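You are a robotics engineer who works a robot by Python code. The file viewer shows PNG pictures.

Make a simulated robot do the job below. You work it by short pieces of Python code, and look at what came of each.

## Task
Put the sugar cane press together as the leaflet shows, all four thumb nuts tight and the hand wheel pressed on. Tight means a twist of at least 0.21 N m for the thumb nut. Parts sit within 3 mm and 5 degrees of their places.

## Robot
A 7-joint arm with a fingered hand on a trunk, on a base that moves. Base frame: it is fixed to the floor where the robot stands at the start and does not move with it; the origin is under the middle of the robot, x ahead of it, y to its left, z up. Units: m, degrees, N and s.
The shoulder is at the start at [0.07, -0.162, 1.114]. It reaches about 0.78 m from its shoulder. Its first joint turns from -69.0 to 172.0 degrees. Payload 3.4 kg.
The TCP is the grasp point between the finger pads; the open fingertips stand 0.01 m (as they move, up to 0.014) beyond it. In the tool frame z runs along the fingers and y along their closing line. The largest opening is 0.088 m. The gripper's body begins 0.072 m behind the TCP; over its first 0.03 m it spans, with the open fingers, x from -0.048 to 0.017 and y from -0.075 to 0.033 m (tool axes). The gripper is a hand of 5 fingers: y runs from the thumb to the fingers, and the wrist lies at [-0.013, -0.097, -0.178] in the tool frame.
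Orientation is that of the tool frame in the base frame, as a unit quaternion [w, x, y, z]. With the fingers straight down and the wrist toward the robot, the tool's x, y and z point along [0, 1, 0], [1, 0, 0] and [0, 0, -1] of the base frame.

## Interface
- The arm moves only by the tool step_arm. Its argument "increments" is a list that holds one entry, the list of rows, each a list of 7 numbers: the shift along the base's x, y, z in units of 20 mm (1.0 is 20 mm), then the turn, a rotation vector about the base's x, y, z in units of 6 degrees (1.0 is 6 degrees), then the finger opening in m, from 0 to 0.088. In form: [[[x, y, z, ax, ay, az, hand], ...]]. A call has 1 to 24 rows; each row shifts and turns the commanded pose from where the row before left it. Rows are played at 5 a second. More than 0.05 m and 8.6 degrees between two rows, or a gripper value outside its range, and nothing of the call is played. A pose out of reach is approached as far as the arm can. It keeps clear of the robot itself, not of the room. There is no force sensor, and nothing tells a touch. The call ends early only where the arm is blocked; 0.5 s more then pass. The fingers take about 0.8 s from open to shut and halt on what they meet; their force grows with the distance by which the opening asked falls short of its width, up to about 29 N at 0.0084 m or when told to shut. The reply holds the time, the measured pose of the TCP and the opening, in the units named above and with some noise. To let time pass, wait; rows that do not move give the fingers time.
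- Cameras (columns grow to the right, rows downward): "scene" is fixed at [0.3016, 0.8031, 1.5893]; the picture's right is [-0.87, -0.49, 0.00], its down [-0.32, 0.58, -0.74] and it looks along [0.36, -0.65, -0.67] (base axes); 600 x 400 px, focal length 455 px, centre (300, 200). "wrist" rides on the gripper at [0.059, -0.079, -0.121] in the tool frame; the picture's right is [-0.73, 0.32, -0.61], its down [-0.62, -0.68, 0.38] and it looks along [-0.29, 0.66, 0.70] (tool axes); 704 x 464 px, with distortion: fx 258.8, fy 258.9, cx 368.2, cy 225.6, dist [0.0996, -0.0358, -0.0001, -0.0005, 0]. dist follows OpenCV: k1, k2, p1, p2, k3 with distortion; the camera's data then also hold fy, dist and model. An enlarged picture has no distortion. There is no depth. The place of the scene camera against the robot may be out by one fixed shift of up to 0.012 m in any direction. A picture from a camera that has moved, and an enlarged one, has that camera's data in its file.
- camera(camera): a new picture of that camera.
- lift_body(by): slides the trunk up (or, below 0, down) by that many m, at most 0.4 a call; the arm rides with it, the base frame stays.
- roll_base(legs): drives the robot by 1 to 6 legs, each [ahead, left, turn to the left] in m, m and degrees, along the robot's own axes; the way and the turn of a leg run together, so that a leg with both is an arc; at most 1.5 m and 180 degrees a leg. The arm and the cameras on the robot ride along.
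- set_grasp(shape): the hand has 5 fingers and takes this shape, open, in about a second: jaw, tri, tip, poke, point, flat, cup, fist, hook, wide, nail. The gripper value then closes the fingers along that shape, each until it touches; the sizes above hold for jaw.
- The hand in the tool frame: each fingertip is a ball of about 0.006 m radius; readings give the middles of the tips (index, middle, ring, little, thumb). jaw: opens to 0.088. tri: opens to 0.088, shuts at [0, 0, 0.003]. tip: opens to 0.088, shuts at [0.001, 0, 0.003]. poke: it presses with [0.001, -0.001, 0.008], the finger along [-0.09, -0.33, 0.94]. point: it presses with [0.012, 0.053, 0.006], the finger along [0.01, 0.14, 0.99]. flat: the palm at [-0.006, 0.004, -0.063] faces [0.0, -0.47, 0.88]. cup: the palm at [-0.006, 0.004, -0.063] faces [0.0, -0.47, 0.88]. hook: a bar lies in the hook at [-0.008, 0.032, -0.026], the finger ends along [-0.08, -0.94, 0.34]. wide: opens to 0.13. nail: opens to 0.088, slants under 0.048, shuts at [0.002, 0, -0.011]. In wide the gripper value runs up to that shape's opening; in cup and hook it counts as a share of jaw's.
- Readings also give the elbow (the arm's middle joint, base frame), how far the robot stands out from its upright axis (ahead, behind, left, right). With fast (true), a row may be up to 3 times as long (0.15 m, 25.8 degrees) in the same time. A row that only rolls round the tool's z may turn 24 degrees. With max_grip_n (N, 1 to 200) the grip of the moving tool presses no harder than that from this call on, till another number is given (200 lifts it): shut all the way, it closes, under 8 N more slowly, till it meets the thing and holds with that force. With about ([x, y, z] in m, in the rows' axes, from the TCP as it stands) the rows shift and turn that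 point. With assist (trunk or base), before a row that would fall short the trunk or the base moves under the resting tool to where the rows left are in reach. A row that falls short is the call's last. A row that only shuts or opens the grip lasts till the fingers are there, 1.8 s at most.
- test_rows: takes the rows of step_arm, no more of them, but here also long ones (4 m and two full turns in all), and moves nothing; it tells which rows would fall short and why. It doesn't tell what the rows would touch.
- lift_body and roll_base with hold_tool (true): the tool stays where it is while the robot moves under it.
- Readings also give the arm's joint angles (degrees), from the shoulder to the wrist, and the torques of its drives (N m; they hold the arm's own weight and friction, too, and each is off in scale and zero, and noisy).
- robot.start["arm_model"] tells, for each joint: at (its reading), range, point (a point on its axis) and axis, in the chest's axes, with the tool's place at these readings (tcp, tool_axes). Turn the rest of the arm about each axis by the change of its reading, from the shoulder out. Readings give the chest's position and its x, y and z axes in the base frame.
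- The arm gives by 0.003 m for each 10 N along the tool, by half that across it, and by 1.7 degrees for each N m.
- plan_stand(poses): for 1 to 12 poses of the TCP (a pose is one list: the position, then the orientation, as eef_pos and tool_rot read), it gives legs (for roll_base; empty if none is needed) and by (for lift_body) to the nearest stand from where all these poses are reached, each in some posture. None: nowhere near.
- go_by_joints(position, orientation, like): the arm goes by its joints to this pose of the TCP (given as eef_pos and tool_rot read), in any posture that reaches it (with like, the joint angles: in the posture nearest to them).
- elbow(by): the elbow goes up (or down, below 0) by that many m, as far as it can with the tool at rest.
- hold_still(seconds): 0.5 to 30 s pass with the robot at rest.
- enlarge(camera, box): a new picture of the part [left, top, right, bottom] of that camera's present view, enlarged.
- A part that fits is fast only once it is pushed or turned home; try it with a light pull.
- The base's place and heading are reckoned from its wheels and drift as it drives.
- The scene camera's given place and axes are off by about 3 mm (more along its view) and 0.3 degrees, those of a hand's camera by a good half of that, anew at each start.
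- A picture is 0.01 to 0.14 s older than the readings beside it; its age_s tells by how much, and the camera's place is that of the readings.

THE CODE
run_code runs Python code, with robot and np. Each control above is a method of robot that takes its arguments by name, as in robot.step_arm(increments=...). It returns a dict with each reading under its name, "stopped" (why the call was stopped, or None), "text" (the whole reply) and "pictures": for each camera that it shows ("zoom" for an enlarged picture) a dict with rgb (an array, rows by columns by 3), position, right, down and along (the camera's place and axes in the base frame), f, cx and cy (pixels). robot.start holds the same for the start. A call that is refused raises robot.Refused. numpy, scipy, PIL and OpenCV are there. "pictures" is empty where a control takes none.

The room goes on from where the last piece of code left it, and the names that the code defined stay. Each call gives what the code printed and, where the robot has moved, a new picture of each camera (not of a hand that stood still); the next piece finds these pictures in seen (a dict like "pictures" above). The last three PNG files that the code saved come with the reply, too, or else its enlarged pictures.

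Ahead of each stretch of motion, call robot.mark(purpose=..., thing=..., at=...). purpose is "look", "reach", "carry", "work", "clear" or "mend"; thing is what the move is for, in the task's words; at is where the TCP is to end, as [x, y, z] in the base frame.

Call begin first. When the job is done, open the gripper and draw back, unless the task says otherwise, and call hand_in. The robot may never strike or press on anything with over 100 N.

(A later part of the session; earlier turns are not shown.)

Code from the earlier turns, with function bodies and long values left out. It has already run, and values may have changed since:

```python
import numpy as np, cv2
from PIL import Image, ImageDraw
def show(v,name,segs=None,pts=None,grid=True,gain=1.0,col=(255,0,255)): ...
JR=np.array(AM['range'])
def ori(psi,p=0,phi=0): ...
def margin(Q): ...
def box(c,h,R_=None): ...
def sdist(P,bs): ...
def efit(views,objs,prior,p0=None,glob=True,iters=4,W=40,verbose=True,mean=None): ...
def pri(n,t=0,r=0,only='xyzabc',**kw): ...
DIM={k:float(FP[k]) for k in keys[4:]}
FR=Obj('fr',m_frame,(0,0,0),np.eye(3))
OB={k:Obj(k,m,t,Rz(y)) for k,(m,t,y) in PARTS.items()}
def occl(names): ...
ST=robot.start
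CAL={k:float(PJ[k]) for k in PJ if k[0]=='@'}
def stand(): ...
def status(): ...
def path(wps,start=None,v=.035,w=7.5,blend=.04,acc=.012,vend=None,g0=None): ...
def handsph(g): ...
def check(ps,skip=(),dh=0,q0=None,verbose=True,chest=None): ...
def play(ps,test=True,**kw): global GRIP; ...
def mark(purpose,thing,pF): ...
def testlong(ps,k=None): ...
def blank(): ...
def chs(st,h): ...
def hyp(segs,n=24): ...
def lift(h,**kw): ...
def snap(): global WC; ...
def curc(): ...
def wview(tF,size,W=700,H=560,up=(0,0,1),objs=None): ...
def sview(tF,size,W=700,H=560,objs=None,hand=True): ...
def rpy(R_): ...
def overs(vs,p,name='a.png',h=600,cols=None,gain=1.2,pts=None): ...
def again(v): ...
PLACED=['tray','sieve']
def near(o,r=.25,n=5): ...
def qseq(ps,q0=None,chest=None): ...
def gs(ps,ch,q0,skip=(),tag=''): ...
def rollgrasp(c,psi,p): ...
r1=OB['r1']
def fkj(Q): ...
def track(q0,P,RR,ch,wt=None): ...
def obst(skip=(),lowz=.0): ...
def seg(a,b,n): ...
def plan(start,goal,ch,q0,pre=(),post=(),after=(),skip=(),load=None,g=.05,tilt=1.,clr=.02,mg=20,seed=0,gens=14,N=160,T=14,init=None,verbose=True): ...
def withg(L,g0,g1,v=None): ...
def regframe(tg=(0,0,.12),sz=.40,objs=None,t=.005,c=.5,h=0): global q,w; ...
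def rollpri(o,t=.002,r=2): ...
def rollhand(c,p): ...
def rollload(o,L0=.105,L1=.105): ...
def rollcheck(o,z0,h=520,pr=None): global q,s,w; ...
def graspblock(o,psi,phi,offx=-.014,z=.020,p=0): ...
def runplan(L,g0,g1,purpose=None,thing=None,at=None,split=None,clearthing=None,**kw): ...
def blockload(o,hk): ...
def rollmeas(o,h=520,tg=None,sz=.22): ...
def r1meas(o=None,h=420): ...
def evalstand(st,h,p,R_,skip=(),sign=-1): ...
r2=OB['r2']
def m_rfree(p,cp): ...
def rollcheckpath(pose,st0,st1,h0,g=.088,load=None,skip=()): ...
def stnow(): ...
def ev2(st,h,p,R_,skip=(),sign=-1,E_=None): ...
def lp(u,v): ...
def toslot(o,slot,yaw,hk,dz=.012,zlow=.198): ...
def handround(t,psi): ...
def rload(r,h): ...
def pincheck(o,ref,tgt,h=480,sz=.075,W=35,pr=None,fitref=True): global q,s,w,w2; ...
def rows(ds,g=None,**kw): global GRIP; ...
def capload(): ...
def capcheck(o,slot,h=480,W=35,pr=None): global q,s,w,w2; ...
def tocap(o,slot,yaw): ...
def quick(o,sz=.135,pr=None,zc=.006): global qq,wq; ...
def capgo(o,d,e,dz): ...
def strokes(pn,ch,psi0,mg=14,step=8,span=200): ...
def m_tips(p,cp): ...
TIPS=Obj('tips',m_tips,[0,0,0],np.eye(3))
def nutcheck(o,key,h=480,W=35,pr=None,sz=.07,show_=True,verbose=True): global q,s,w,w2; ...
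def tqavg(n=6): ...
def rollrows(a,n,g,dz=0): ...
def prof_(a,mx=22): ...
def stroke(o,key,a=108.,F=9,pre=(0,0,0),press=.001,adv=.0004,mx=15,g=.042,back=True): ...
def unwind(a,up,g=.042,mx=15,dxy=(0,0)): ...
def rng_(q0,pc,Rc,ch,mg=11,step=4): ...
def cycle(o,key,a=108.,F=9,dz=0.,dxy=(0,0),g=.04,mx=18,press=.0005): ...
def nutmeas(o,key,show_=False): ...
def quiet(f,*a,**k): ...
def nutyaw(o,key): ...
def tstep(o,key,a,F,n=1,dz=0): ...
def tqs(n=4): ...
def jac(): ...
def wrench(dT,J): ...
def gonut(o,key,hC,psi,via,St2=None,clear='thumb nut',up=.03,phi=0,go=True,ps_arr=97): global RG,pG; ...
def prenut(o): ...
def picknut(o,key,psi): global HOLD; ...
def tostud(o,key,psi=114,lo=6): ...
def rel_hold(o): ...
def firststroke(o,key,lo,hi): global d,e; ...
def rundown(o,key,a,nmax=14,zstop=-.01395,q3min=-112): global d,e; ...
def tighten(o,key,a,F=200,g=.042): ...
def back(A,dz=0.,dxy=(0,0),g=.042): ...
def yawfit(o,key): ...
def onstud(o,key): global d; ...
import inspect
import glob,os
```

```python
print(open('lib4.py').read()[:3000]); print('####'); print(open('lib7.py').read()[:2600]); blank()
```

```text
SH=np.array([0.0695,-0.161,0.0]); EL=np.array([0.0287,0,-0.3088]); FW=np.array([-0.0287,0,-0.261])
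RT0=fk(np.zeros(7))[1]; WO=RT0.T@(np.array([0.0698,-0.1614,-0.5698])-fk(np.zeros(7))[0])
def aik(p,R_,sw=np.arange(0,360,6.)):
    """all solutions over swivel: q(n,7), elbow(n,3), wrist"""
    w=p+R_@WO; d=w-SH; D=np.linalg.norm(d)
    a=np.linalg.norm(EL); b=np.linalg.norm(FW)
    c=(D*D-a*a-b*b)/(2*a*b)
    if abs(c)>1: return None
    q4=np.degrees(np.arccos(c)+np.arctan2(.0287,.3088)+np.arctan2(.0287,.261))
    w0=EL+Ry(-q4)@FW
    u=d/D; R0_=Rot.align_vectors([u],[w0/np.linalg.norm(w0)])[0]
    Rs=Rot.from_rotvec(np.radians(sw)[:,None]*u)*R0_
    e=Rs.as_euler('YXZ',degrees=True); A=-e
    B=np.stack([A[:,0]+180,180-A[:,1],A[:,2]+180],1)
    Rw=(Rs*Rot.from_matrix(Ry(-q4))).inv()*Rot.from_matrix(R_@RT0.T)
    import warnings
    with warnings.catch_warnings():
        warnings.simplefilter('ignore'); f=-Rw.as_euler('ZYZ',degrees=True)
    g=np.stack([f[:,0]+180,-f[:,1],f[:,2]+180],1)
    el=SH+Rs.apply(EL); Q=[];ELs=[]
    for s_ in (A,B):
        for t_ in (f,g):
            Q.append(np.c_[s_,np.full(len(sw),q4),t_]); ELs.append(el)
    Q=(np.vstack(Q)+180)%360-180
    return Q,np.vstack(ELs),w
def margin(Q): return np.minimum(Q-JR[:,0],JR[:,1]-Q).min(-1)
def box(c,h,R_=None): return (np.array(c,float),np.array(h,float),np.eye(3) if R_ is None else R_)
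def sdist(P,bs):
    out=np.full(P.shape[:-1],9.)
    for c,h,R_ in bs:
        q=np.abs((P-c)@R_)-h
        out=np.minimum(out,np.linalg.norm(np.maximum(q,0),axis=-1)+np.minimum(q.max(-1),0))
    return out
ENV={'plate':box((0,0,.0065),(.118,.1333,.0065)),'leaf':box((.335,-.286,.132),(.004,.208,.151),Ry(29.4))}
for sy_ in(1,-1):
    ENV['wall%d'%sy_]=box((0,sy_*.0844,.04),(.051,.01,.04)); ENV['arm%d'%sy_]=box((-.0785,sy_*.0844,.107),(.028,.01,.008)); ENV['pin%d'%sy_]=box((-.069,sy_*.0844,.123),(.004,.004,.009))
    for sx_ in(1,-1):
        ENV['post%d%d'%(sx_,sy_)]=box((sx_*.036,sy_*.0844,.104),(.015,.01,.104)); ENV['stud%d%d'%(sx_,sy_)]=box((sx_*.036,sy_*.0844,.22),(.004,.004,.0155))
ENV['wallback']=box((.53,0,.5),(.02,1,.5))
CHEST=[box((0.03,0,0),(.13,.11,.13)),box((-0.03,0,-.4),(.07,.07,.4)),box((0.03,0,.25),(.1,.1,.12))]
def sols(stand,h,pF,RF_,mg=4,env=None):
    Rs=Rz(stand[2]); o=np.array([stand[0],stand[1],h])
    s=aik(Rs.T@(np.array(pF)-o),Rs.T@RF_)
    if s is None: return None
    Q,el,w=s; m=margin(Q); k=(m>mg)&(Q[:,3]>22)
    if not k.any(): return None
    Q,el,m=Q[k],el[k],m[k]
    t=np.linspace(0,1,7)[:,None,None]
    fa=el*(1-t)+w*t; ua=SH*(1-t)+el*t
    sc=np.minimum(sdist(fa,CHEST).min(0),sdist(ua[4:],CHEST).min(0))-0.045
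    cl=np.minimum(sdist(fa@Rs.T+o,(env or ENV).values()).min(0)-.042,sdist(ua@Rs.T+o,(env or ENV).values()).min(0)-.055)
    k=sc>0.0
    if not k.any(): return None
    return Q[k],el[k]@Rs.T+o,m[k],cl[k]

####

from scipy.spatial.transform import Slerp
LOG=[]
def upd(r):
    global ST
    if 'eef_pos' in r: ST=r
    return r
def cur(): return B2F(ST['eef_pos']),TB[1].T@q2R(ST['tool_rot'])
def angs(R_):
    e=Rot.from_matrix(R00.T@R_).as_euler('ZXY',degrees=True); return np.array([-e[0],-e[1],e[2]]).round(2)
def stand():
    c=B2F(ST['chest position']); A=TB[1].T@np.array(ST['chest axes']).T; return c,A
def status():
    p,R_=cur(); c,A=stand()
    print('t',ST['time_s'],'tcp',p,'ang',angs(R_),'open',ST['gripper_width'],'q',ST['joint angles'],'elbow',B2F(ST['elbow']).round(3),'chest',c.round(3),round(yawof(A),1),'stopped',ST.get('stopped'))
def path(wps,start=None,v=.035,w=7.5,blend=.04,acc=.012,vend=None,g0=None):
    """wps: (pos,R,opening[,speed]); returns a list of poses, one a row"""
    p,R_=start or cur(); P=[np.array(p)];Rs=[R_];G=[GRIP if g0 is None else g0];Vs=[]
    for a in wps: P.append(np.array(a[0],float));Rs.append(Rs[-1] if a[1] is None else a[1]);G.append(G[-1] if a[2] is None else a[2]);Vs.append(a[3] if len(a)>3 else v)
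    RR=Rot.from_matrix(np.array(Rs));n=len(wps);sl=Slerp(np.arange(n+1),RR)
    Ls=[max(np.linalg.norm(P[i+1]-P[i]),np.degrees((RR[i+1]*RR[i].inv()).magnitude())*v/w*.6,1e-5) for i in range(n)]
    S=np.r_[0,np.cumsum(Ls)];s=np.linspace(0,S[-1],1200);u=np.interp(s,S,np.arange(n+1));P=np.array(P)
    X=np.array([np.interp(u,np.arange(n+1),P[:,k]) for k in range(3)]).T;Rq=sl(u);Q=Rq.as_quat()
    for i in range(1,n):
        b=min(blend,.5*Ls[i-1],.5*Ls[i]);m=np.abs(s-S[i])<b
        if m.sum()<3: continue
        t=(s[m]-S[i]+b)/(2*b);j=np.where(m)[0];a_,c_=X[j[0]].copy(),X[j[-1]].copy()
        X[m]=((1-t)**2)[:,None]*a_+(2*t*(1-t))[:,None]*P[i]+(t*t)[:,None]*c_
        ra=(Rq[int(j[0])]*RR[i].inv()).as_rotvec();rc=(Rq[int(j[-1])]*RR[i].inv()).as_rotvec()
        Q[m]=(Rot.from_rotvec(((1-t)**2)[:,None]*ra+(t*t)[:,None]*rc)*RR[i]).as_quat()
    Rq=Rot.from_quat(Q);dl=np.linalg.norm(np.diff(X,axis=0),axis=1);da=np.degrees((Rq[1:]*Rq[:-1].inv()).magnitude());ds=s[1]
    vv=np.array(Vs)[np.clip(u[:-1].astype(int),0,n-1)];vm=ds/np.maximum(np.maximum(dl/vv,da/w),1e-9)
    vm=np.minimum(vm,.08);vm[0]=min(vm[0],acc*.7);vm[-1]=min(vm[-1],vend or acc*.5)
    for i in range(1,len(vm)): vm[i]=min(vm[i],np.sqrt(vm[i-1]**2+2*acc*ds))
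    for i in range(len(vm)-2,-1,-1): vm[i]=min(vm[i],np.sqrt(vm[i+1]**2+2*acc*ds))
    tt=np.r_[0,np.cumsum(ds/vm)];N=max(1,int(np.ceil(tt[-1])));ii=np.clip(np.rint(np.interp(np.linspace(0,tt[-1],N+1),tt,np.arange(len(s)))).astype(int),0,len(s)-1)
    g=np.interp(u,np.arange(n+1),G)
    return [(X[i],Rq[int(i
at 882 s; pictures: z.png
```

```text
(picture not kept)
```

```python
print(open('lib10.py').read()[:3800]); print('####'); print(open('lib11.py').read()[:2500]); blank()
```

```text
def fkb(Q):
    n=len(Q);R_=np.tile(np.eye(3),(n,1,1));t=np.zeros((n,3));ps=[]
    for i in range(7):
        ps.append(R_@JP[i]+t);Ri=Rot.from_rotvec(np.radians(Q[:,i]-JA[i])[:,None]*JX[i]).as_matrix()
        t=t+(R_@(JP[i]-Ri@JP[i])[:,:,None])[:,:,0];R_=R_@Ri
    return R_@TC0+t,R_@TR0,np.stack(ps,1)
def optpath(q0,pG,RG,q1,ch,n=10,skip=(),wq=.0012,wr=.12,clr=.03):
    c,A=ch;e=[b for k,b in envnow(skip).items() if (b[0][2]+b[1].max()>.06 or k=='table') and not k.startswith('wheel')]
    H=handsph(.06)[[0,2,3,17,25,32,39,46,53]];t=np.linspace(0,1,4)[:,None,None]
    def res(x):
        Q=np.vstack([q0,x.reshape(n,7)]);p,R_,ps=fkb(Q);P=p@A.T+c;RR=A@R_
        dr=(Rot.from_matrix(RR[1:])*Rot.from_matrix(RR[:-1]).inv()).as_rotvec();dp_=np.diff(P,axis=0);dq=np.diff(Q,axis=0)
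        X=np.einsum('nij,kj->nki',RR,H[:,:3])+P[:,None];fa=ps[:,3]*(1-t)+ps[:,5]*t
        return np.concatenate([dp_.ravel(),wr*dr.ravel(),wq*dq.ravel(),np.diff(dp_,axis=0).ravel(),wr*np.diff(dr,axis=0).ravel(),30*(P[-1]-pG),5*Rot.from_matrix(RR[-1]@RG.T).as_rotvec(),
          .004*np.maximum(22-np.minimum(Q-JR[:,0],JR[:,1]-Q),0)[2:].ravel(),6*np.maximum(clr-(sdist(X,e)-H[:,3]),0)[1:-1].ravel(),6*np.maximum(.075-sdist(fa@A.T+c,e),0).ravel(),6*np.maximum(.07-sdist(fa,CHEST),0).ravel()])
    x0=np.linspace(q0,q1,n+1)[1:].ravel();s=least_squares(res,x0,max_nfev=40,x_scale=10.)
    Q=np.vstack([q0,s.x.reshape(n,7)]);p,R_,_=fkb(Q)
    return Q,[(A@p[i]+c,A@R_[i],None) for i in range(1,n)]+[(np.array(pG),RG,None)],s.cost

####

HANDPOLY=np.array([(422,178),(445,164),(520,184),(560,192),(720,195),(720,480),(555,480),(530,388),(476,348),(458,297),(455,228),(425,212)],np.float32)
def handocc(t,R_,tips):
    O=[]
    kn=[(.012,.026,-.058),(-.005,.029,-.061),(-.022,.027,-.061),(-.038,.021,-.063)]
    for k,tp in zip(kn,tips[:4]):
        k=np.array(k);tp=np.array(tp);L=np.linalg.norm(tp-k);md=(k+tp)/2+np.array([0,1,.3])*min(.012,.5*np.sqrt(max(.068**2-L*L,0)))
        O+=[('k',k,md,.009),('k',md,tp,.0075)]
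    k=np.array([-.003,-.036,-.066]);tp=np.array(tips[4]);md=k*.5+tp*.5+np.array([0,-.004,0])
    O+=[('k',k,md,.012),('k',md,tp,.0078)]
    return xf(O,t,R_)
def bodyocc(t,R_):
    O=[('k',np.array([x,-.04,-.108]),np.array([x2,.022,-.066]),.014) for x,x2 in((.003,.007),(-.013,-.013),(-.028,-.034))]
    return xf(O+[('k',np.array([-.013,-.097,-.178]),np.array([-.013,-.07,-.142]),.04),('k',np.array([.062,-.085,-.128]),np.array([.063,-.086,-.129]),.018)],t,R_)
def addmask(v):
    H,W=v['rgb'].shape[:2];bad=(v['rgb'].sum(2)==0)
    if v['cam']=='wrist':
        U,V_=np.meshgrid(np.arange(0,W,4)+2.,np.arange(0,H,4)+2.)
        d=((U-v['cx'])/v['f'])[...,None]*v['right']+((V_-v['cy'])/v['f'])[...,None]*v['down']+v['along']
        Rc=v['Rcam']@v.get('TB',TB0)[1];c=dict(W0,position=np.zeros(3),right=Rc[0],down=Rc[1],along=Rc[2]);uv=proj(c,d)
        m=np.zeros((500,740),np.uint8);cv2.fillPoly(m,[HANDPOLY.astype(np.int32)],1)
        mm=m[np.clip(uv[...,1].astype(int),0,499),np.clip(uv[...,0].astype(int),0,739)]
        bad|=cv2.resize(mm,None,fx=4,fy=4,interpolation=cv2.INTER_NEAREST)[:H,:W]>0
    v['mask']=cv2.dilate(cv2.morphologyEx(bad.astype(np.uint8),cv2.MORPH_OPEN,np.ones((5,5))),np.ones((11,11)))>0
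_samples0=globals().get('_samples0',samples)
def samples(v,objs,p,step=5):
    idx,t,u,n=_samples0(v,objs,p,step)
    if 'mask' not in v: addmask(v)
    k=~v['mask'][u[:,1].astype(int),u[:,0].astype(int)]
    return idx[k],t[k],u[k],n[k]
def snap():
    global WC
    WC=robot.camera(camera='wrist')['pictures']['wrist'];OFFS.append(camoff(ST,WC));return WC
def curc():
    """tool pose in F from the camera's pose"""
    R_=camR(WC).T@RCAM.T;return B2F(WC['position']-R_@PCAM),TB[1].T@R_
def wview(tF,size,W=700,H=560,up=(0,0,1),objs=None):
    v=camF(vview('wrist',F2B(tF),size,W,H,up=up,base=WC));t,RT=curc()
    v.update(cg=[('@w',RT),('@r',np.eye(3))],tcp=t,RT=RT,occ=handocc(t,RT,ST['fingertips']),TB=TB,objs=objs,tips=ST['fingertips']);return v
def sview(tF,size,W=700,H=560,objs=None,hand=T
at 882 s; pictures: z.png
```

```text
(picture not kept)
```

```python
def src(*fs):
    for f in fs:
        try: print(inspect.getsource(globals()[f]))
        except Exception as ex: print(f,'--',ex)
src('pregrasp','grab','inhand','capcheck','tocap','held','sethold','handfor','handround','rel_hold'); blank()
```

```text
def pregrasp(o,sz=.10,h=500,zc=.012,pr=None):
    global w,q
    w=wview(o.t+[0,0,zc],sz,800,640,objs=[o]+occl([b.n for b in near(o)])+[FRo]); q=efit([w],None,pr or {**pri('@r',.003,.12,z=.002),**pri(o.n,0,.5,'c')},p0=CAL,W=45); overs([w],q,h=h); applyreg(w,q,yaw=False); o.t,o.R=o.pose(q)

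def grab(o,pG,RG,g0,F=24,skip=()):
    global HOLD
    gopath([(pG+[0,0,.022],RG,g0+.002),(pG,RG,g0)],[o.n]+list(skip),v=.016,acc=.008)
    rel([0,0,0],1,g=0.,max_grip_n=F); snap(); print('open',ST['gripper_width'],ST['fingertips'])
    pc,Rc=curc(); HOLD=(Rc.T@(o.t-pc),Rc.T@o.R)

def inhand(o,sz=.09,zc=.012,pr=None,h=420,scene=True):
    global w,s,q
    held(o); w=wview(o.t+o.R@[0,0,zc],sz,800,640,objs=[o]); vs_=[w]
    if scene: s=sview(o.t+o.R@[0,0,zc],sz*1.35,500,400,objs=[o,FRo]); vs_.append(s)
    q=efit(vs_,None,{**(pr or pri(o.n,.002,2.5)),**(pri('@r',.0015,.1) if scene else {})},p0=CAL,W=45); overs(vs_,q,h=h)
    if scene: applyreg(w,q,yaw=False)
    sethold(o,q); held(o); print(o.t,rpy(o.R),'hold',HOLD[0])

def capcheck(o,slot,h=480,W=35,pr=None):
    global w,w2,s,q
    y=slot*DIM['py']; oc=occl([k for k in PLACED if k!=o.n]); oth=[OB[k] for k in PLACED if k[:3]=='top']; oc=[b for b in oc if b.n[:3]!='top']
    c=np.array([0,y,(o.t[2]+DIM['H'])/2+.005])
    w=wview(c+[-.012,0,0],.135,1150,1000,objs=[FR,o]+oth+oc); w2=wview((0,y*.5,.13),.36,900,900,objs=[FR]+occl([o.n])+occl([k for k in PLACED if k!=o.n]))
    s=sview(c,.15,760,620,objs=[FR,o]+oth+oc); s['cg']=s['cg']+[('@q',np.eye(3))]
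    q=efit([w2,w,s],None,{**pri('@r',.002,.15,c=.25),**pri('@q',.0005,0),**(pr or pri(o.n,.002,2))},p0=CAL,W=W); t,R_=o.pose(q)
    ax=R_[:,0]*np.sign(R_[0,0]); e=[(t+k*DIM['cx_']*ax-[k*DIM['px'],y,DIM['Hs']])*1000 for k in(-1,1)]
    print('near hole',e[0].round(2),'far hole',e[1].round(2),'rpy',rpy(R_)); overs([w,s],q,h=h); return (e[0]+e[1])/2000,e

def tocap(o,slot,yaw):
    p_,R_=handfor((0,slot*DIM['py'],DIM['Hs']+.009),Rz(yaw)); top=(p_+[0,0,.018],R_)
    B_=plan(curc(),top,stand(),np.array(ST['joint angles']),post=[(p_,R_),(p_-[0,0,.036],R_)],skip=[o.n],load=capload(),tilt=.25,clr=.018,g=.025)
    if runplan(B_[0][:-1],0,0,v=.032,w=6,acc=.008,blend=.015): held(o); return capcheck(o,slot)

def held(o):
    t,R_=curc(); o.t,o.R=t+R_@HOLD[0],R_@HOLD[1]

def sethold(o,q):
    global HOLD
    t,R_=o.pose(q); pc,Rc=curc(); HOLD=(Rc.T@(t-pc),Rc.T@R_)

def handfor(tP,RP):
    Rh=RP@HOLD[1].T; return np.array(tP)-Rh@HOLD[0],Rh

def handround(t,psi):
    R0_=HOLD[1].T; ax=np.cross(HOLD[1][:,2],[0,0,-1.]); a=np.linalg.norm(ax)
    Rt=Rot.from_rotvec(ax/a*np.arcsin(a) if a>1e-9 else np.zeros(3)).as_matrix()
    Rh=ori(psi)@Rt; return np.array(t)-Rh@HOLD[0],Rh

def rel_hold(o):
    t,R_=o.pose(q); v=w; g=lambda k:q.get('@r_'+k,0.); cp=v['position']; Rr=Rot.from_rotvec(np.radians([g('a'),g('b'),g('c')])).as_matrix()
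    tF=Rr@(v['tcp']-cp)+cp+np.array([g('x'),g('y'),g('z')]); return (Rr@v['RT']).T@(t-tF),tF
at 882 s; pictures: z.png
```

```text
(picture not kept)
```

```python
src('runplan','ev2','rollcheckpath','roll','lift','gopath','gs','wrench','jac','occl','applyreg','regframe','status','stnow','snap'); blank()
```

```text
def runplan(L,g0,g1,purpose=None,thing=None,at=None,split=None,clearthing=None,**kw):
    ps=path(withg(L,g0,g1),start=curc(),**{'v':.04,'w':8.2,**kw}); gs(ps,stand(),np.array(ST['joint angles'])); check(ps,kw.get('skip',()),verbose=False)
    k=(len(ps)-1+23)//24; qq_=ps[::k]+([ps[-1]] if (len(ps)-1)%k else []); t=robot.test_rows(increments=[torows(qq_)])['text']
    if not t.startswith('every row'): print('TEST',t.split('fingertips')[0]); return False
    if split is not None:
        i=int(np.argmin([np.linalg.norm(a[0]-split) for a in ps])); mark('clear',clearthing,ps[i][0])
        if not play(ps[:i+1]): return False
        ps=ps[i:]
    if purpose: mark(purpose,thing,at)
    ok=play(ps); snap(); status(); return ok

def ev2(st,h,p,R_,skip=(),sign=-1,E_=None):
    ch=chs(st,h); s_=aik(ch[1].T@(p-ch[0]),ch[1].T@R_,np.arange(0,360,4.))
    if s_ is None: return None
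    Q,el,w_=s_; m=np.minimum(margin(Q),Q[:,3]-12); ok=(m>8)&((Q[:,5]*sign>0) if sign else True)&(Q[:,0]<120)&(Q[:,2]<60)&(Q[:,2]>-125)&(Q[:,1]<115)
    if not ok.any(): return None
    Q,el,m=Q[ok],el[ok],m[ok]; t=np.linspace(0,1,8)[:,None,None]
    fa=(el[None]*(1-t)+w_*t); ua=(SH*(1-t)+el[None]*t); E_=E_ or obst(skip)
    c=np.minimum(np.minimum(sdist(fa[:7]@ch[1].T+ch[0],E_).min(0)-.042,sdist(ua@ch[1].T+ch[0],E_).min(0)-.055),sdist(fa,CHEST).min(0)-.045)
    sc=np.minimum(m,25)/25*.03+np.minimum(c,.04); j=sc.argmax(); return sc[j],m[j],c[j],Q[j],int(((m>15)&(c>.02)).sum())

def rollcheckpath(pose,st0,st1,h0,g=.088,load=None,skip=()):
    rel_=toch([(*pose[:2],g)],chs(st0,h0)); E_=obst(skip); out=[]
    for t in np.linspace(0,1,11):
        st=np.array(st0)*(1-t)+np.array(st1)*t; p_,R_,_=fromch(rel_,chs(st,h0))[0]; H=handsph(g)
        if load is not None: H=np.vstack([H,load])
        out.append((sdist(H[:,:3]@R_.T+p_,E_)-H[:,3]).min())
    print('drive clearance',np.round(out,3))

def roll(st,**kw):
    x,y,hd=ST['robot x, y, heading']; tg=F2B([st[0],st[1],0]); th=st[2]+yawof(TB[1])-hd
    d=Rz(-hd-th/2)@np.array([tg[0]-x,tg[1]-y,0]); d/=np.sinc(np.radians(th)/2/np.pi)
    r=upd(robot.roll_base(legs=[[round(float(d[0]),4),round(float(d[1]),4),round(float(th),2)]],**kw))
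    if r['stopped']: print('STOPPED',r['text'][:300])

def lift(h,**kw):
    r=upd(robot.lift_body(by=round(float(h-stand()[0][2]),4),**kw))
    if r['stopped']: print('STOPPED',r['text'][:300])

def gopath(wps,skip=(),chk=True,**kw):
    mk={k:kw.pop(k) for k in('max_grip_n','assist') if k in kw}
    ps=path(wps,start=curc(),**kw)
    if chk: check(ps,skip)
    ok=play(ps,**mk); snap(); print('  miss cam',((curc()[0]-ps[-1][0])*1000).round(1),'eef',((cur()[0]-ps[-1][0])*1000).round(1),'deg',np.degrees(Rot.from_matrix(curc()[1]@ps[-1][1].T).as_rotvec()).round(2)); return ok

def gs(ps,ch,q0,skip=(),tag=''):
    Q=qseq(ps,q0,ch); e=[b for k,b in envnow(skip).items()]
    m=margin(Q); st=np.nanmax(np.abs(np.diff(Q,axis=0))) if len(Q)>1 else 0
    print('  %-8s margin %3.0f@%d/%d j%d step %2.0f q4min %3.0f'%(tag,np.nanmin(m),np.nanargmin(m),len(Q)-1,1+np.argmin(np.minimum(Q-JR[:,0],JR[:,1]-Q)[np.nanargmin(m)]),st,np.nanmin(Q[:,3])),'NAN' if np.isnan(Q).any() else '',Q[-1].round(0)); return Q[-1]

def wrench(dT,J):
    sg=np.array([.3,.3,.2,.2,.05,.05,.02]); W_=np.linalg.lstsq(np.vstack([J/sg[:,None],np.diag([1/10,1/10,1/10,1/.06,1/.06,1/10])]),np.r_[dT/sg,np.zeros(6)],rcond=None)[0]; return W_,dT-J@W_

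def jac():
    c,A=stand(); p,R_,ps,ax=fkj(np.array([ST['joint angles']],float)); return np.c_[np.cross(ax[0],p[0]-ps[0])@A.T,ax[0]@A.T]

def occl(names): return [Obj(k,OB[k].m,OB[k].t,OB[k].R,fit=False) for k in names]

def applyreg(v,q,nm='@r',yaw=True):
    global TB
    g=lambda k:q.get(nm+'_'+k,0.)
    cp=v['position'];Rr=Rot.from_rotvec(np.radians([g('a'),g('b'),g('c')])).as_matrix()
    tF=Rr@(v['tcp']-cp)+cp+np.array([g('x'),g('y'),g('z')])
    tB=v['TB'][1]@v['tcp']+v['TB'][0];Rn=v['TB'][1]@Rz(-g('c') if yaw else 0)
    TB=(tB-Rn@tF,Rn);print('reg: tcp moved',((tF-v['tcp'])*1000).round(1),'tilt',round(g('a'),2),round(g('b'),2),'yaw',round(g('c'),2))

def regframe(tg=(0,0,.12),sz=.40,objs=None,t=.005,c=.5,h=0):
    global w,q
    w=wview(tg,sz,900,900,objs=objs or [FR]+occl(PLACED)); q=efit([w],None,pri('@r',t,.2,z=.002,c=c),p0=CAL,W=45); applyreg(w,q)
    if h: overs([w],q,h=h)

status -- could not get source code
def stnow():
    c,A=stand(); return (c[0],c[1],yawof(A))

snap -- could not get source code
at 882 s; pictures: z.png
```

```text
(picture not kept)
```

```python
fd=OB['feed']; wh=OB['wheel']; print(fd.t,rpy(fd.R),wh.t,rpy(wh.R)); print({k:round(v,4) for k,v in DIM.items()})
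z=robot.enlarge(camera='scene',box=[280,75,380,165])['pictures']['zoom']; Image.fromarray(z['rgb']).resize((1200,int(1200*z['rgb'].shape[0]/z['rgb'].shape[1])),Image.LANCZOS).save('b.png')
s1_=sview(fd.t+[0,0,.01],.24,900,700,objs=[fd]); s2_=sview(wh.t+[0,0,.01],.22,900,700,objs=[wh]); overs([s1_,s2_],CAL,h=600,gain=1.2)
print(glob.glob('*.png')[:40])
```

```text
[-0.0798 -0.3216  0.    ] [ 0.    0.   -0.05] [0.3221 0.1651 0.    ] [ 0.   0.  40.5]
{'a1': 0.1191, 'a2': 0.1188, 'b': 0.1342, 't': 0.0131, 'px': 0.0362, 'py': 0.0847, 'sx': 0.0153, 'sy': 0.0097, 'H': 0.2096, 'Hs': 0.2369, 'hw': 0.0794, 'ha': 0.1165, 'hb': 0.1005, 'ax': 0.1071, 'pinx': 0.07, 'hp': 0.1328, 'rx': 0.0897, 'ry': 0.0396, 'rz': 0.0191, 'rs': 0.0038, 'rp': 0.004, 'ta': np.float64(0.0842), 'tb': np.float64(0.0652), 'th': np.float64(0.0294), 'bl': 0.0259, 'bw': 0.0146, 'cl': 0.02, 'cw': 0.0105, 'br': 0.0083, 'hl': 0.0245, 'hm': 0.0573, 'ht': 0.0244, 'rpin': 0.0038, 'ch': 0.0114, 'ca': 0.0519, 'cb': 0.0119, 'cx_': 0.036, 'cr': 0.0048, 'sh': 0.0151, 'sa': 0.0788, 'sb': 0.0598, 'ka': 0.0145, 'kb': 0.0056, 'kh': 0.0173, 'rR': 0.0272, 'rL': 0.0658, 'rr': 0.0078, 'rE': 0.1058, 'rE2': 0.1505, 'gr': 0.0103, 'gh': 0.0214, 'gi': 0.0049, 'nr': 0.0148, 'nh': 0.0158, 'n0': 0.005, 'ni': 0.0042, 'ft': 0.0033, 'fa': 0.0254, 'fb': 0.0977, 'fy_': 0.026, 'fh': 0.0251, 'fhx': 0.0138, 'fhy': 0.0848, 'fr': 0.005, 'wo': 0.0797, 'wi': 0.0658, 'wz0': 0.0058, 'wz1': 0.0198, 'wr': 0.018, 'wh': 0.0229, 'ws': 0.0048, 'wt': 0.0029, 'tt': 0.0, 'eL': 0.1058, 'eR': 0.1488, 'bL': 0.0655, 'bR': 0.0655}
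['l1.png', 'leaf.png', 'l2.png', 'a.png', 'l3.png', 'c.png', 'z.png', 'l4.png', 'b.png']
at 882 s; pictures: b.png, a.png
```

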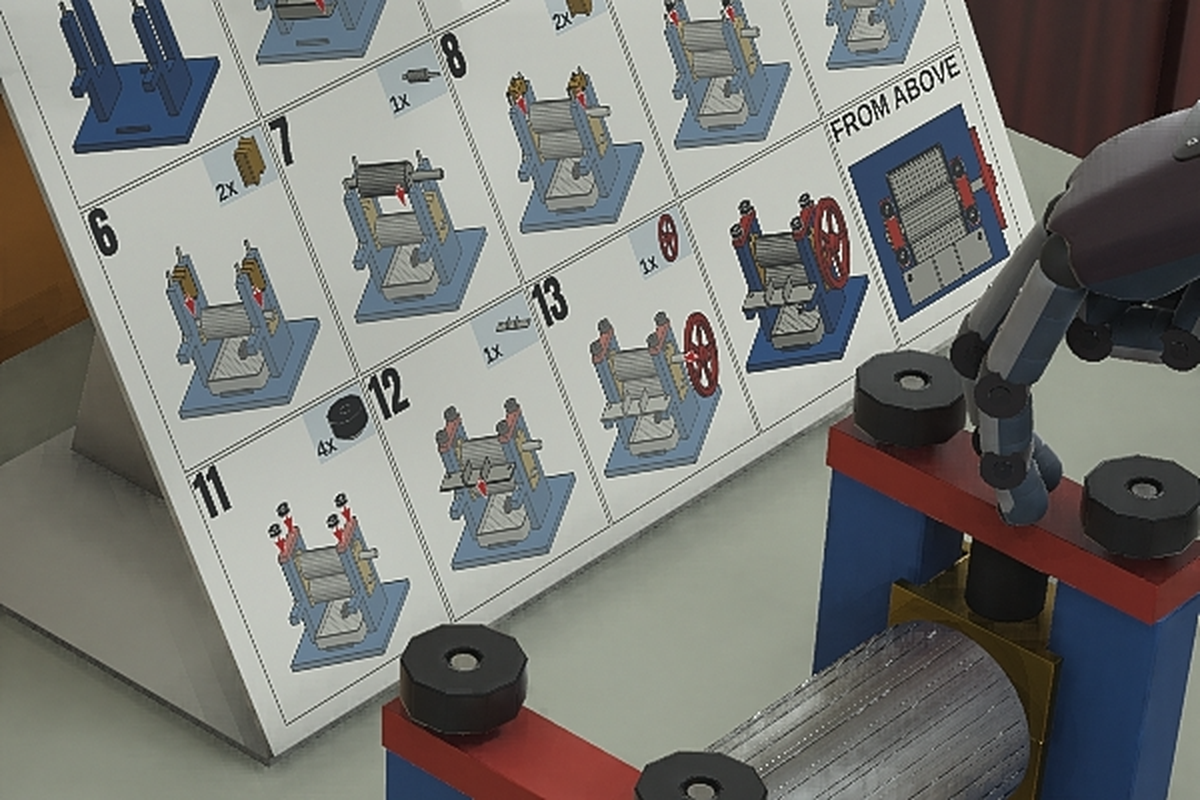

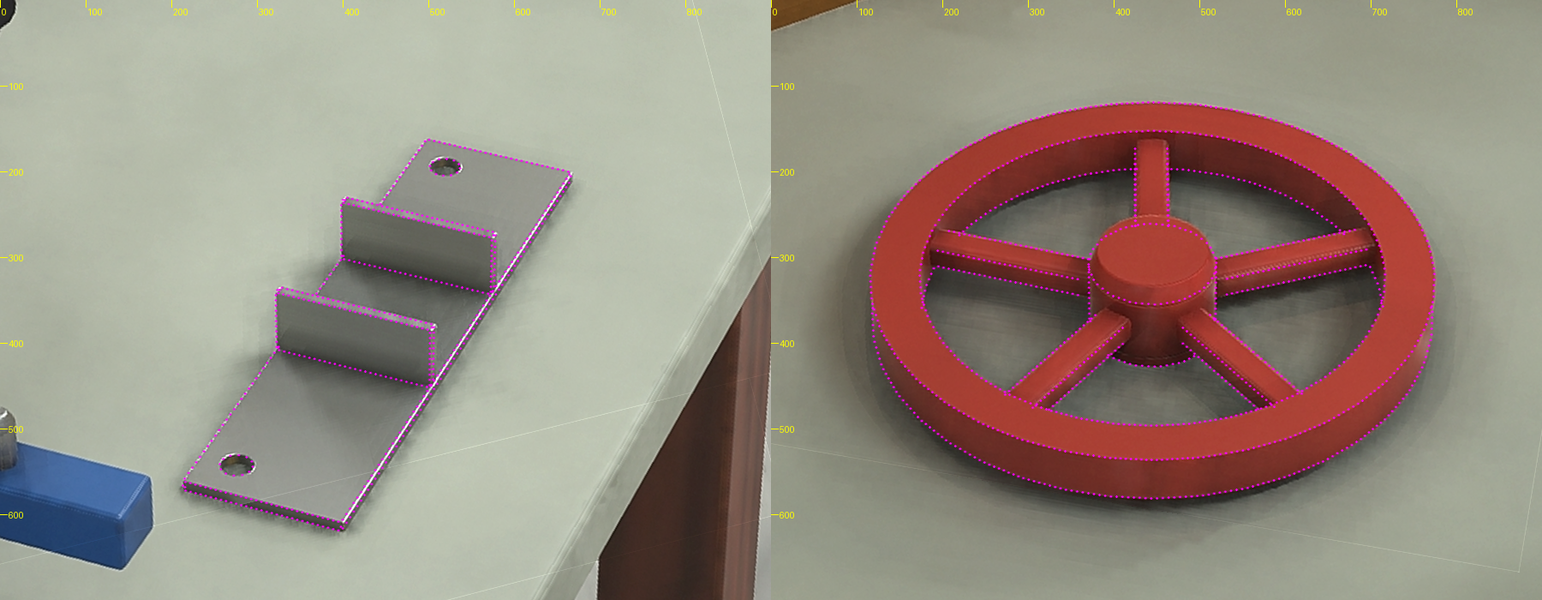

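```python
st=stnow(); print(st,stand()[0])
tF=np.array([-DIM['pinx']-DIM['fhx'],0,DIM['ha']])
E_=obst(['feed'])
def hclear(p,R_,g,E_):
    H=handsph(g); d_=sdist(H[:,:3]@R_.T+p,E_)-H[:,3]; return d_[:4].min().round(3),d_[4:19].min().round(3),d_[19:].min().round(3)
for psi in (90,):
  for ph in (-15,-25,-35):
    for p_ in (-10,0):
        R_=ori(psi,p_,ph); pa=fd.t+[0,0,.017]; pb=tF+[0,0,.017]
        out=[]
        for h in (.45,.5,.55,.6):
            a=ev2(st,h,pa,R_,E_=E_,sign=0); b=ev2(st,h,pb,R_,E_=E_,sign=0)
            out.append((h,None if a is None else (int(a[1]),round(a[2],3),int(a[3][5])),None if b is None else (int(b[1]),round(b[2],3),int(b[3][5]))))
        print(psi,p_,ph,hclear(pb,R_,.07,E_),out)
blank()
```

```text
(np.float64(-0.43834417803607884), np.float64(0.0063804491270172915), 7.884129170167379) [-0.4383  0.0064  0.6407]
90 -10 -15 (np.float64(0.033), np.float64(0.029), np.float64(0.019)) [(0.45, (40, np.float64(0.193), -23), (8, np.float64(0.076), -45)), (0.5, (30, np.float64(0.195), -21), (15, np.float64(0.076), -45)), (0.55, (32, np.float64(0.195), -24), (22, np.float64(0.079), -42)), (0.6, (29, np.float64(0.195), -29), (28, np.float64(0.081), -37))]
90 0 -15 (np.float64(0.019), np.float64(0.031), np.float64(0.019)) [(0.45, (28, np.float64(0.177), -37), (8, np.float64(0.074), -36)), (0.5, (26, np.float64(0.178), -38), (15, np.float64(0.076), -32)), (0.55, (28, np.float64(0.179), -42), (23, np.float64(0.077), -29)), (0.6, (26, np.float64(0.179), -49), (26, np.float64(0.079), -24))]
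90 -10 -25 (np.float64(0.047), np.float64(0.035), np.float64(0.023)) [(0.45, (26, np.float64(0.186), -13), None), (0.5, (30, np.float64(0.186), -16), (11, np.float64(0.084), -53)), (0.55, (29, np.float64(0.186), -20), (19, np.float64(0.087), -49)), (0.6, (26, np.float64(0.185), -29), (27, np.float64(0.09), -44))]
90 0 -25 (np.float64(0.037), np.float64(0.043), np.float64(0.023)) [(0.45, (29, np.float64(0.167), -33), None), (0.5, (26, np.float64(0.169), -34), (11, np.float64(0.086), -41)), (0.55, (25, np.float64(0.169), -40), (20, np.float64(0.088), -38)), (0.6, (25, np.float64(0.177), 44), (25, np.float64(0.09), -33))]
90 -10 -35 (np.float64(0.062), np.float64(0.044), np.float64(0.025)) [(0.45, (25, np.float64(0.161), -41), None), (0.5, (25, np.float64(0.178), -19), (8, np.float64(0.069), -61)), (0.55, (25, np.float64(0.179), -27), (17, np.float64(0.097), -56)), (0.6, (25, np.float64(0.18), -34), (26, np.float64(0.1), -51))]
90 0 -35 (np.float64(0.055), np.float64(0.052), np.float64(0.028)) [(0.45, (25, np.float64(0.15), -41), None), (0.5, (26, np.float64(0.164), -34), (9, np.float64(0.078), -51)), (0.55, (28, np.float64(0.165), -41), (19, np.float64(0.099), -47)), (0.6, (26, np.float64(0.164), -49), (25, np.float64(0.101), -42))]
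at 882 s; pictures: z.png
```

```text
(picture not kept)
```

```python
RG=ori(90,0,-15); pG=fd.t+[0,0,.019]; pG=pG-RG@np.array([-.0014,0,.003])*[1,1,0]
print(pG)
pc,Rc=curc(); q0=np.array(ST['joint angles'])
pB=pG-fd.t+tF
for h in (.641,.60,.57):
    ch=chs(st,h)
    a=ev2(st,h,pG,RG,E_=E_,sign=-1); b=ev2(st,h,pB,RG,E_=E_,sign=-1); print(h,a,b)
def feedload():
    return np.array([[*(RG.T@(np.array([x,y,.003])+fd.t-pG)),.006] for x in(-.02,.02) for y in(-.093,-.05,0,.05,.093)])
up=(pc+[-.002,0,.035],Rc)
A_=plan((pc,Rc),(pG+[0,0,.055],RG),stand(),q0,pre=[up],post=[(pG,RG)],after=[([(pG,RG),(pG+[-.02,0,.15],RG),(pB+[-.02,0,.04],RG),(pB,RG)],stand())],skip=['feed'],g=.06,tilt=.4)
blank()
```

```text
[-0.0819 -0.3216  0.019 ]
0.641 None (np.float64(0.07), np.float64(27.636523189448155), np.float64(0.08363629993926103), array([  55.6797,   39.6425, -119.3635,  102.2621,   -1.5487,  -21.2018,   37.5297]), 26)
0.6 (np.float64(0.07), np.float64(25.152789383543535), np.float64(0.18144788679981724), array([   7.3697,   52.6579,  -48.3293,   49.2425,  135.9837,  -47.7749, -146.8472]), 14) (np.float64(0.07), np.float64(26.09266706645178), np.float64(0.0818461648150195), array([  61.7275,   42.6427, -120.9073,  111.2484,    4.9915,  -25.3558,   33.7161]), 21)
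0.57 (np.float64(0.07), np.float64(29.877672282094125), np.float64(0.18073730194153217), array([   3.258 ,   59.0104,  -45.7392,   61.2202,  134.1223,  -44.2857, -140.3791]), 13) (np.float64(0.07), np.float64(25.016023941654595), np.float64(0.08062111517610379), array([  66.4458,   44.5044, -121.984 ,  117.1873,    9.3618,  -28.0511,   31.8105]), 19)
plan cost 1.90 len 0.34 (direct 0.31) margin 10 (step 14/25 j4) hand 0.021 arm 0.112 tilt 13 yaw -34 q [ 11.  34.  -8.  22. -84.  65.  25.] end [  -3.   26.  -32.  102. -137.   53.  118.]
at 882 s; pictures: z.png
```

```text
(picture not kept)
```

```python
h1=.58; dh=stand()[0][2]-h1; ch1=chs(st,h1)
res=[]
for seed in range(3):
    A_=plan((pc,Rc),(pG+[0,0,.055+dh],RG),stand(),q0,pre=[up],after=[([(pG+[0,0,.055],RG),(pG,RG),(pG+[-.01,0,.06],RG),(pG+[-.02,0.06,.15],RG),(pB+[-.02,0,.04],RG),(pB,RG)],ch1)],skip=['feed'],g=.06,tilt=.4,seed=seed); res.append(A_)
A_=min(res,key=lambda a:a[3])
ps=path(withg(A_[0],.042,.074),start=(pc,Rc),v=.04,w=8.2); qa=gs(ps,stand(),q0); Qs=qseq(ps,q0,stand()); print(Qs.round(0))
ps2=path([(pG,RG,None),(pG+[-.01,0,.06],RG,None),(pG+[-.02,0.06,.15],RG,None),(pB+[-.02,0,.04],RG,None),(pB,RG,None)],start=(pG+[0,0,.055],RG)); print(qseq(ps2,qa,ch1).round(0))
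hyp([(ps,stand()),(ps2,ch1)]); blank()
```

```text
plan cost 0.50 len 0.28 (direct 0.28) margin 16 (step 0/24 j4) hand 0.019 arm 0.103 tilt 3 yaw -14 q [ -2.  67. -41.  75. -47.  41.  47.] end [  14.   43.  -55.  115. -139.   48.  147.]
plan cost 0.49 len 0.28 (direct 0.28) margin 16 (step 0/24 j4) hand 0.019 arm 0.103 tilt 4 yaw -8 q [ -3.  67. -40.  75. -48.  41.  47.] end [  14.   42.  -54.  115. -139.   48.  147.]
plan cost 0.50 len 0.28 (direct 0.28) margin 16 (step 0/24 j4) hand 0.020 arm 0.103 tilt 2 yaw -10 q [ -4.  67. -38.  75. -49.  42.  48.] end [  13.   42.  -53.  115. -139.   48.  146.]
           margin  14@2/17 j4 step 30 q4min  75  [ 17.  72. -71.  75. -27.  35.  35.]
[[ 38.  58. -82. 124.  11. -58.  69.]
 [ 40.  59. -82. 127.  13. -59.  68.]
 [ 41.  61. -81. 130.  15. -60.  67.]
 [ 39.  66. -81. 128.  13. -52.  65.]
 [ 35.  70. -80. 125.   9. -42.  64.]
 [ 31.  74. -79. 122.   4. -33.  64.]
 [ 28.  76. -78. 118.  -3. -26.  66.]
 [ 22.  77. -75. 115.  -9. -19.  68.]
 [ 17.  77. -72. 110. -20. -13.  73.]
 [ 11.  77. -67. 106. -28.  -7.  76.]
 [  5.  77. -60. 103.  -4.   0.  46.]
 [  9.  77. -65.  99. -11.   5.  50.]
 [ 11.  77. -67.  96. -17.  10.  51.]
 [ 13.  77. -69.  92. -19.  15.  49.]
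 [ 14.  76. -69.  88. -22.  20.  47.]
 [ 15.  75. -70.  83. -24.  26.  43.]
 [ 17.  73. -71.  78. -25.  32.  38.]
 [ 17.  72. -71.  75. -27.  35.  35.]]
[[  17.   72.  -71.   75.  -27.   35.   35.]
 [  17.   69.  -72.   71.  -26.   36.   33.]
 [  16.   65.  -71.   65.  -25.   38.   31.]
 [  16.   64.  -70.   63.  -25.   39.   30.]
 [  16.   68.  -72.   70.  -24.   36.   31.]
 [  17.   75.  -74.   80.  -25.   32.   34.]
 [  21.   79.  -77.   89.  -27.   28.   39.]
 [  25.   83.  -80.   97.  -32.   24.   46.]
 [  28.   85.  -82.  104.  -40.   21.   56.]
 [  29.   86.  -80.  111.  -56.   18.   74.]
 [  33.   84.  -85.  115.  -75.   16.   94.]
 [  33.   80.  -83.  119. -100.   17.  120.]
 [  31.   76.  -80.  122. -119.   21.  140.]
 [  28.   71.  -75.  125. -130.   27.  151.]
 [  27.   65.  -73.  126. -136.   33.  158.]
 [  27.   59.  -71.  126. -141.   40.  162.]
 [  27.   54.  -71.  126. -144.   44.  165.]
 [  27.   50.  -72.  123. -145.   45.  165.]
 [  27.   48.  -72.  118. -144.   42.  162.]
 [  27.   47.  -72.  115. -143.   40.  160.]]
[0, 1, 2, 3, 4, 5, 6, 7, 8, 9, 10, 13, 15, 17, 20, 21, 22, 24, 25, 26, 28, 30, 33, 34, 36] every row is in reach
at 882 s; pictures: scene, wrist, z.png
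```

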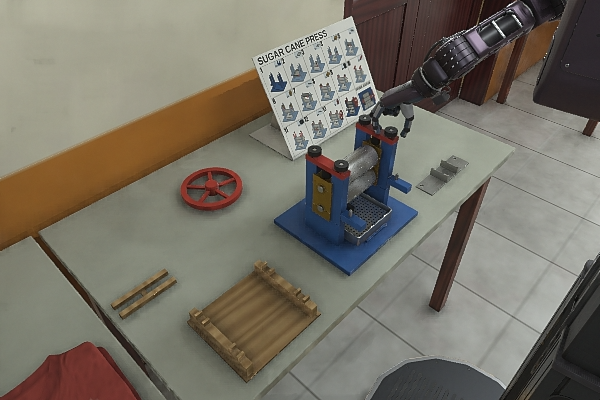

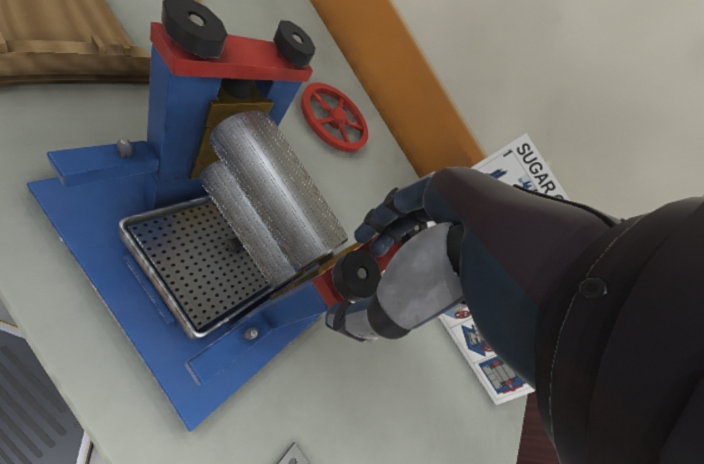

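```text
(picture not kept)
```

```python
print(JR.T)
def tryway(via,show_=False):
    wps=[(pc+[-.002,0,.03],ori(32),.046)]+via+[(pG+[0,0,.055+dh],RG,.074)]
    ps=path(wps,start=(pc,Rc),v=.04,w=8.2,g0=.042); Qs=qseq(ps,q0,stand()); qa=Qs[-1]
    ps2=path([(pG,RG,None),(pG+[-.01,0,.06],RG,None),(pG+[-.02,0.06,.15],RG,None),(pB+[-.02,0,.04],RG,None),(pB,RG,None)],start=(pG+[0,0,.055],RG)); Q2=qseq(ps2,qa,ch1)
    print(len(ps),'min|q6| %.0f step %.0f'%(np.abs(Qs[:,5]).min(),np.abs(np.diff(Qs,axis=0)).max()),qa.round(0),'pick',Q2[3].round(0),'end',Q2[-1].round(0),'margin %.0f %.0f'%(margin(Qs).min(),margin(Q2).min()))
    if show_: print(Qs.round(0)); print(Q2.round(0))
    return ps,ps2
for v in ([(np.array([-.035,-.14,.275]),ori(85,0,0),.06)],[(np.array([-.035,-.16,.27]),ori(90,0,0),.06),(np.array([-.06,-.28,.2]),ori(95,8,-5),.07)],[(np.array([-.035,-.13,.27]),ori(80,5,0),.06),(np.array([-.05,-.26,.2]),ori(100,12,0),.07)],[(np.array([-.035,-.18,.26]),ori(90,12,5),.06)]):
    ps,ps2=tryway(v)
blank()
```

```text
[[ -66.  -23. -147.    2. -164.  -81. -172.]
 [ 170.  147.  147.  144.  164.   81.  172.]]
18 min|q6| 28 step 21 [  19.   72.  -74.   75.  155.  -35. -146.] pick [  17.   64.  -72.   63.  156.  -38. -151.] end [ 27.  47. -72. 115.  37. -40. -20.] margin 9 8
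18 min|q6| 26 step 25 [  24.   72.  -81.   75.  160.  -34. -149.] pick [  20.   64.  -78.   63.  161.  -38. -154.] end [ 27.  47. -72. 115.  37. -40. -20.] margin 4 3
18 min|q6| 21 step 27 [  22.   72.  -79.   75.  158.  -34. -148.] pick [  19.   64.  -76.   63.  159.  -38. -153.] end [ 27.  47. -72. 115.  37. -40. -20.] margin 6 5
18 min|q6| 19 step 41 [  15.   72.  -69.   75.  152.  -36. -144.] pick [  15.   64.  -69.   63.  153.  -39. -150.] end [ 19.  45. -62. 115.  40. -45. -28.] margin 12 10
at 882 s; pictures: z.png
```

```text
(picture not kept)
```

```python
for ph in (-15,-11):
  RG=ori(90,-2,ph); pG=fd.t+[-.004,0,.019]; pG=pG-RG@np.array([-.0014,0,.003])*[1,1,0]; pB=pG-fd.t+tF
  print(ph,hclear(pB,RG,.07,E_))
  for h1 in (.58,.55,.52):
    dh=stand()[0][2]-h1; ch1=chs(st,h1)
    ps,ps2=tryway([(np.array([-.035,-.15,.275]),ori(85,0,0),.06)])
blank()
```

```text
-15 (np.float64(0.027), np.float64(0.037), np.float64(0.025))
16 min|q6| 28 step 24 [  18.   73.  -74.   78.  152.  -32. -144.] pick [  16.   65.  -72.   66.  154.  -35. -149.] end [ 24.  46. -69. 116.  36. -45. -21.] margin 12 10
17 min|q6| 28 step 22 [  26.   79.  -82.   85.  153.  -30. -142.] pick [  22.   71.  -81.   75.  158.  -31. -149.] end [ 13.  42. -50. 122.  40. -57. -31.] margin 11 6
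16 min|q6| 28 step 23 [  34.   83.  -89.   91.  152.  -29. -138.] pick [  31.   77.  -89.   82.  159.  -29. -147.] end [ 21.  46. -56. 127.  41. -58. -23.] margin 12 5
-11 (np.float64(0.02), np.float64(0.031), np.float64(0.024))
17 min|q6| 28 step 23 [  21.   72.  -75.   76.  146.  -35. -135.] pick [  18.   64.  -72.   64.  148.  -38. -141.] end [ 29.  46. -73. 115.  42. -44. -20.] margin 17 16
17 min|q6| 28 step 22 [  31.   78.  -86.   83.  149.  -33. -134.] pick [  27.   71.  -85.   73.  154.  -34. -142.] end [ 21.  45. -59. 120.  45. -54. -26.] margin 15 10
16 min|q6| 27 step 24 [  36.   82.  -89.   89.  146.  -33. -129.] pick [  32.   76.  -89.   81.  152.  -33. -138.] end [ 26.  47. -60. 125.  46. -57. -21.] margin 17 9
at 882 s; pictures: z.png
```

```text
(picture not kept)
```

```python
h1=.58; dh=stand()[0][2]-h1; ch1=chs(st,h1)
RG=ori(90,-2,-11); pG=fd.t+[-.004,0,.019]; pG=pG-RG@np.array([-.0014,0,.003])*[1,1,0]; pB=pG-fd.t+tF
up=pc+[-.001,0,.036]
ps=path([(up,ori(33),.046),(np.array([-.035,-.15,.278]),ori(85,0,0),.06),(pG+[0,0,.05+dh],RG,.076)],start=curc(),v=.04,w=8.2,blend=.03)
check(ps); gs(ps,stand(),q0); testlong(ps)
print([round(float((sdist(handsph(a[2])[19:,:3]@a[1].T+a[0],[box((-.0362,-.0847,.23),(.015,.015,.008))])-handsph(a[2])[19:,3]).min()),3) for a in ps[:8]])
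i=int(np.argmin([np.linalg.norm(a[0]-up) for a in ps]))
mark('clear','thumb nut',ps[i][0]); ok=play(ps[:i+1])
if ok:
    mark('reach','feed plate',pG); ok=play(ps[i:])
if ok: lift(h1)
snap(); status()
```

```text
rows 16 margin 14 bad [] {'fing': (0.0031, 'nut10', 0), 'palm': (0.4972, 'wallback', 8)} q [  25.   72.  -80.   75.  150.  -35. -138.]
           margin  16@2/16 j4 step 23 q4min  75  [  19.   71.  -73.   75.  145.  -36. -136.]
every row is in reach

[0.001, 0.006, 0.023, 0.027, 0.028, 0.029, 0.03, 0.03]
t 887.9 tcp [-0.0839 -0.3215  0.0687] ang [ 89.7   -2.08 -10.76] open 0.0773 q [24.2, 70.9, -79.2, 74.1, 148.4, -34.8, -136.7] elbow [-0.254 -0.413  0.467] chest [-0.441  0.006  0.582] 7.9 stopped None
at 888 s; pictures: scene, wrist
```

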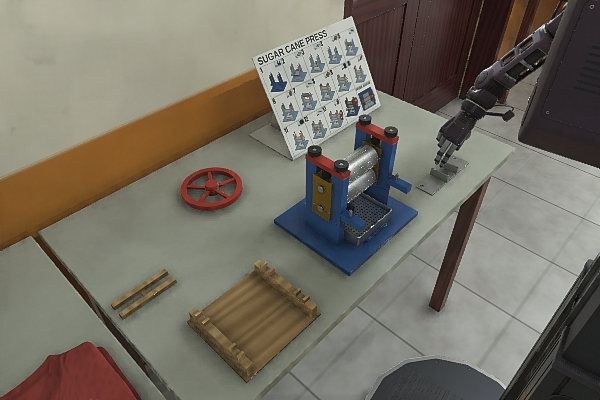

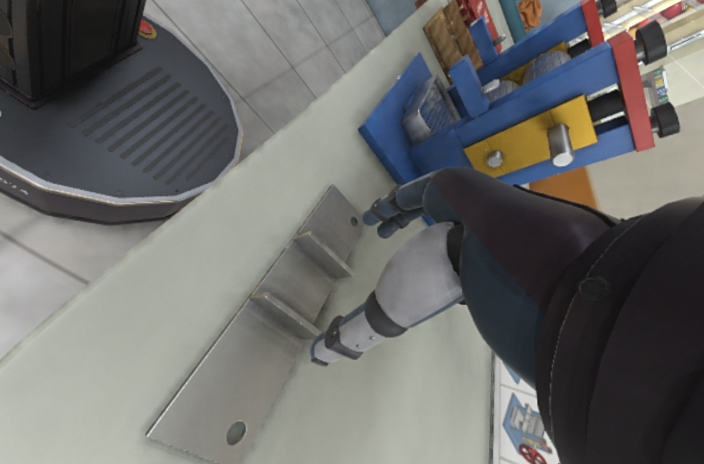

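```python
wF=wview((0,-.09,.12),.30,900,900,objs=[FR]+occl(PLACED))
wP=wview(fd.t+[0,-.02,.005],.21,1100,1000,objs=[fd])
sP=sview(fd.t+[0,0,.01],.22,900,700,objs=[fd,TIPS])
wS=wview((0,-.125,.15),.11,900,900,objs=[r2,r1,FR])
q=efit([wF,wP,sP],None,{**pri('@r',.003,.15,c=.3),**pri('feed',.002,0,'xy',),**pri('feed',0,.5,'c'),'fa':.0003,'fb':.0004,'fhx':.0004,'fhy':.0004,'fr':.0003,'fy_':.0003,'fh':.0004},p0=CAL,W=45)
overs([wP,wF],q,h=650); show(wS,'b.png',gain=1.2)
```

```text
n 2293 inl 0.81 @r_x=-0.53(0.21) @r_y=1.26(0.17) @r_z=1.37(0.29) @r_a=-0.09(0.04) @r_b=0.05(0.06) @r_c=-0.09(0.03) feed_x=-0.31(0.09) feed_y=-0.03(0.11) feed_c=0.03(0.05) fa=25.76(0.07) fb=97.73(0.12) fhx=13.95(0.12) fhy=84.65(0.11) fr=5.02(0.07) fy_=25.82(0.07) fh=25.09(0.13)
at 888 s; pictures: a.png, b.png
```

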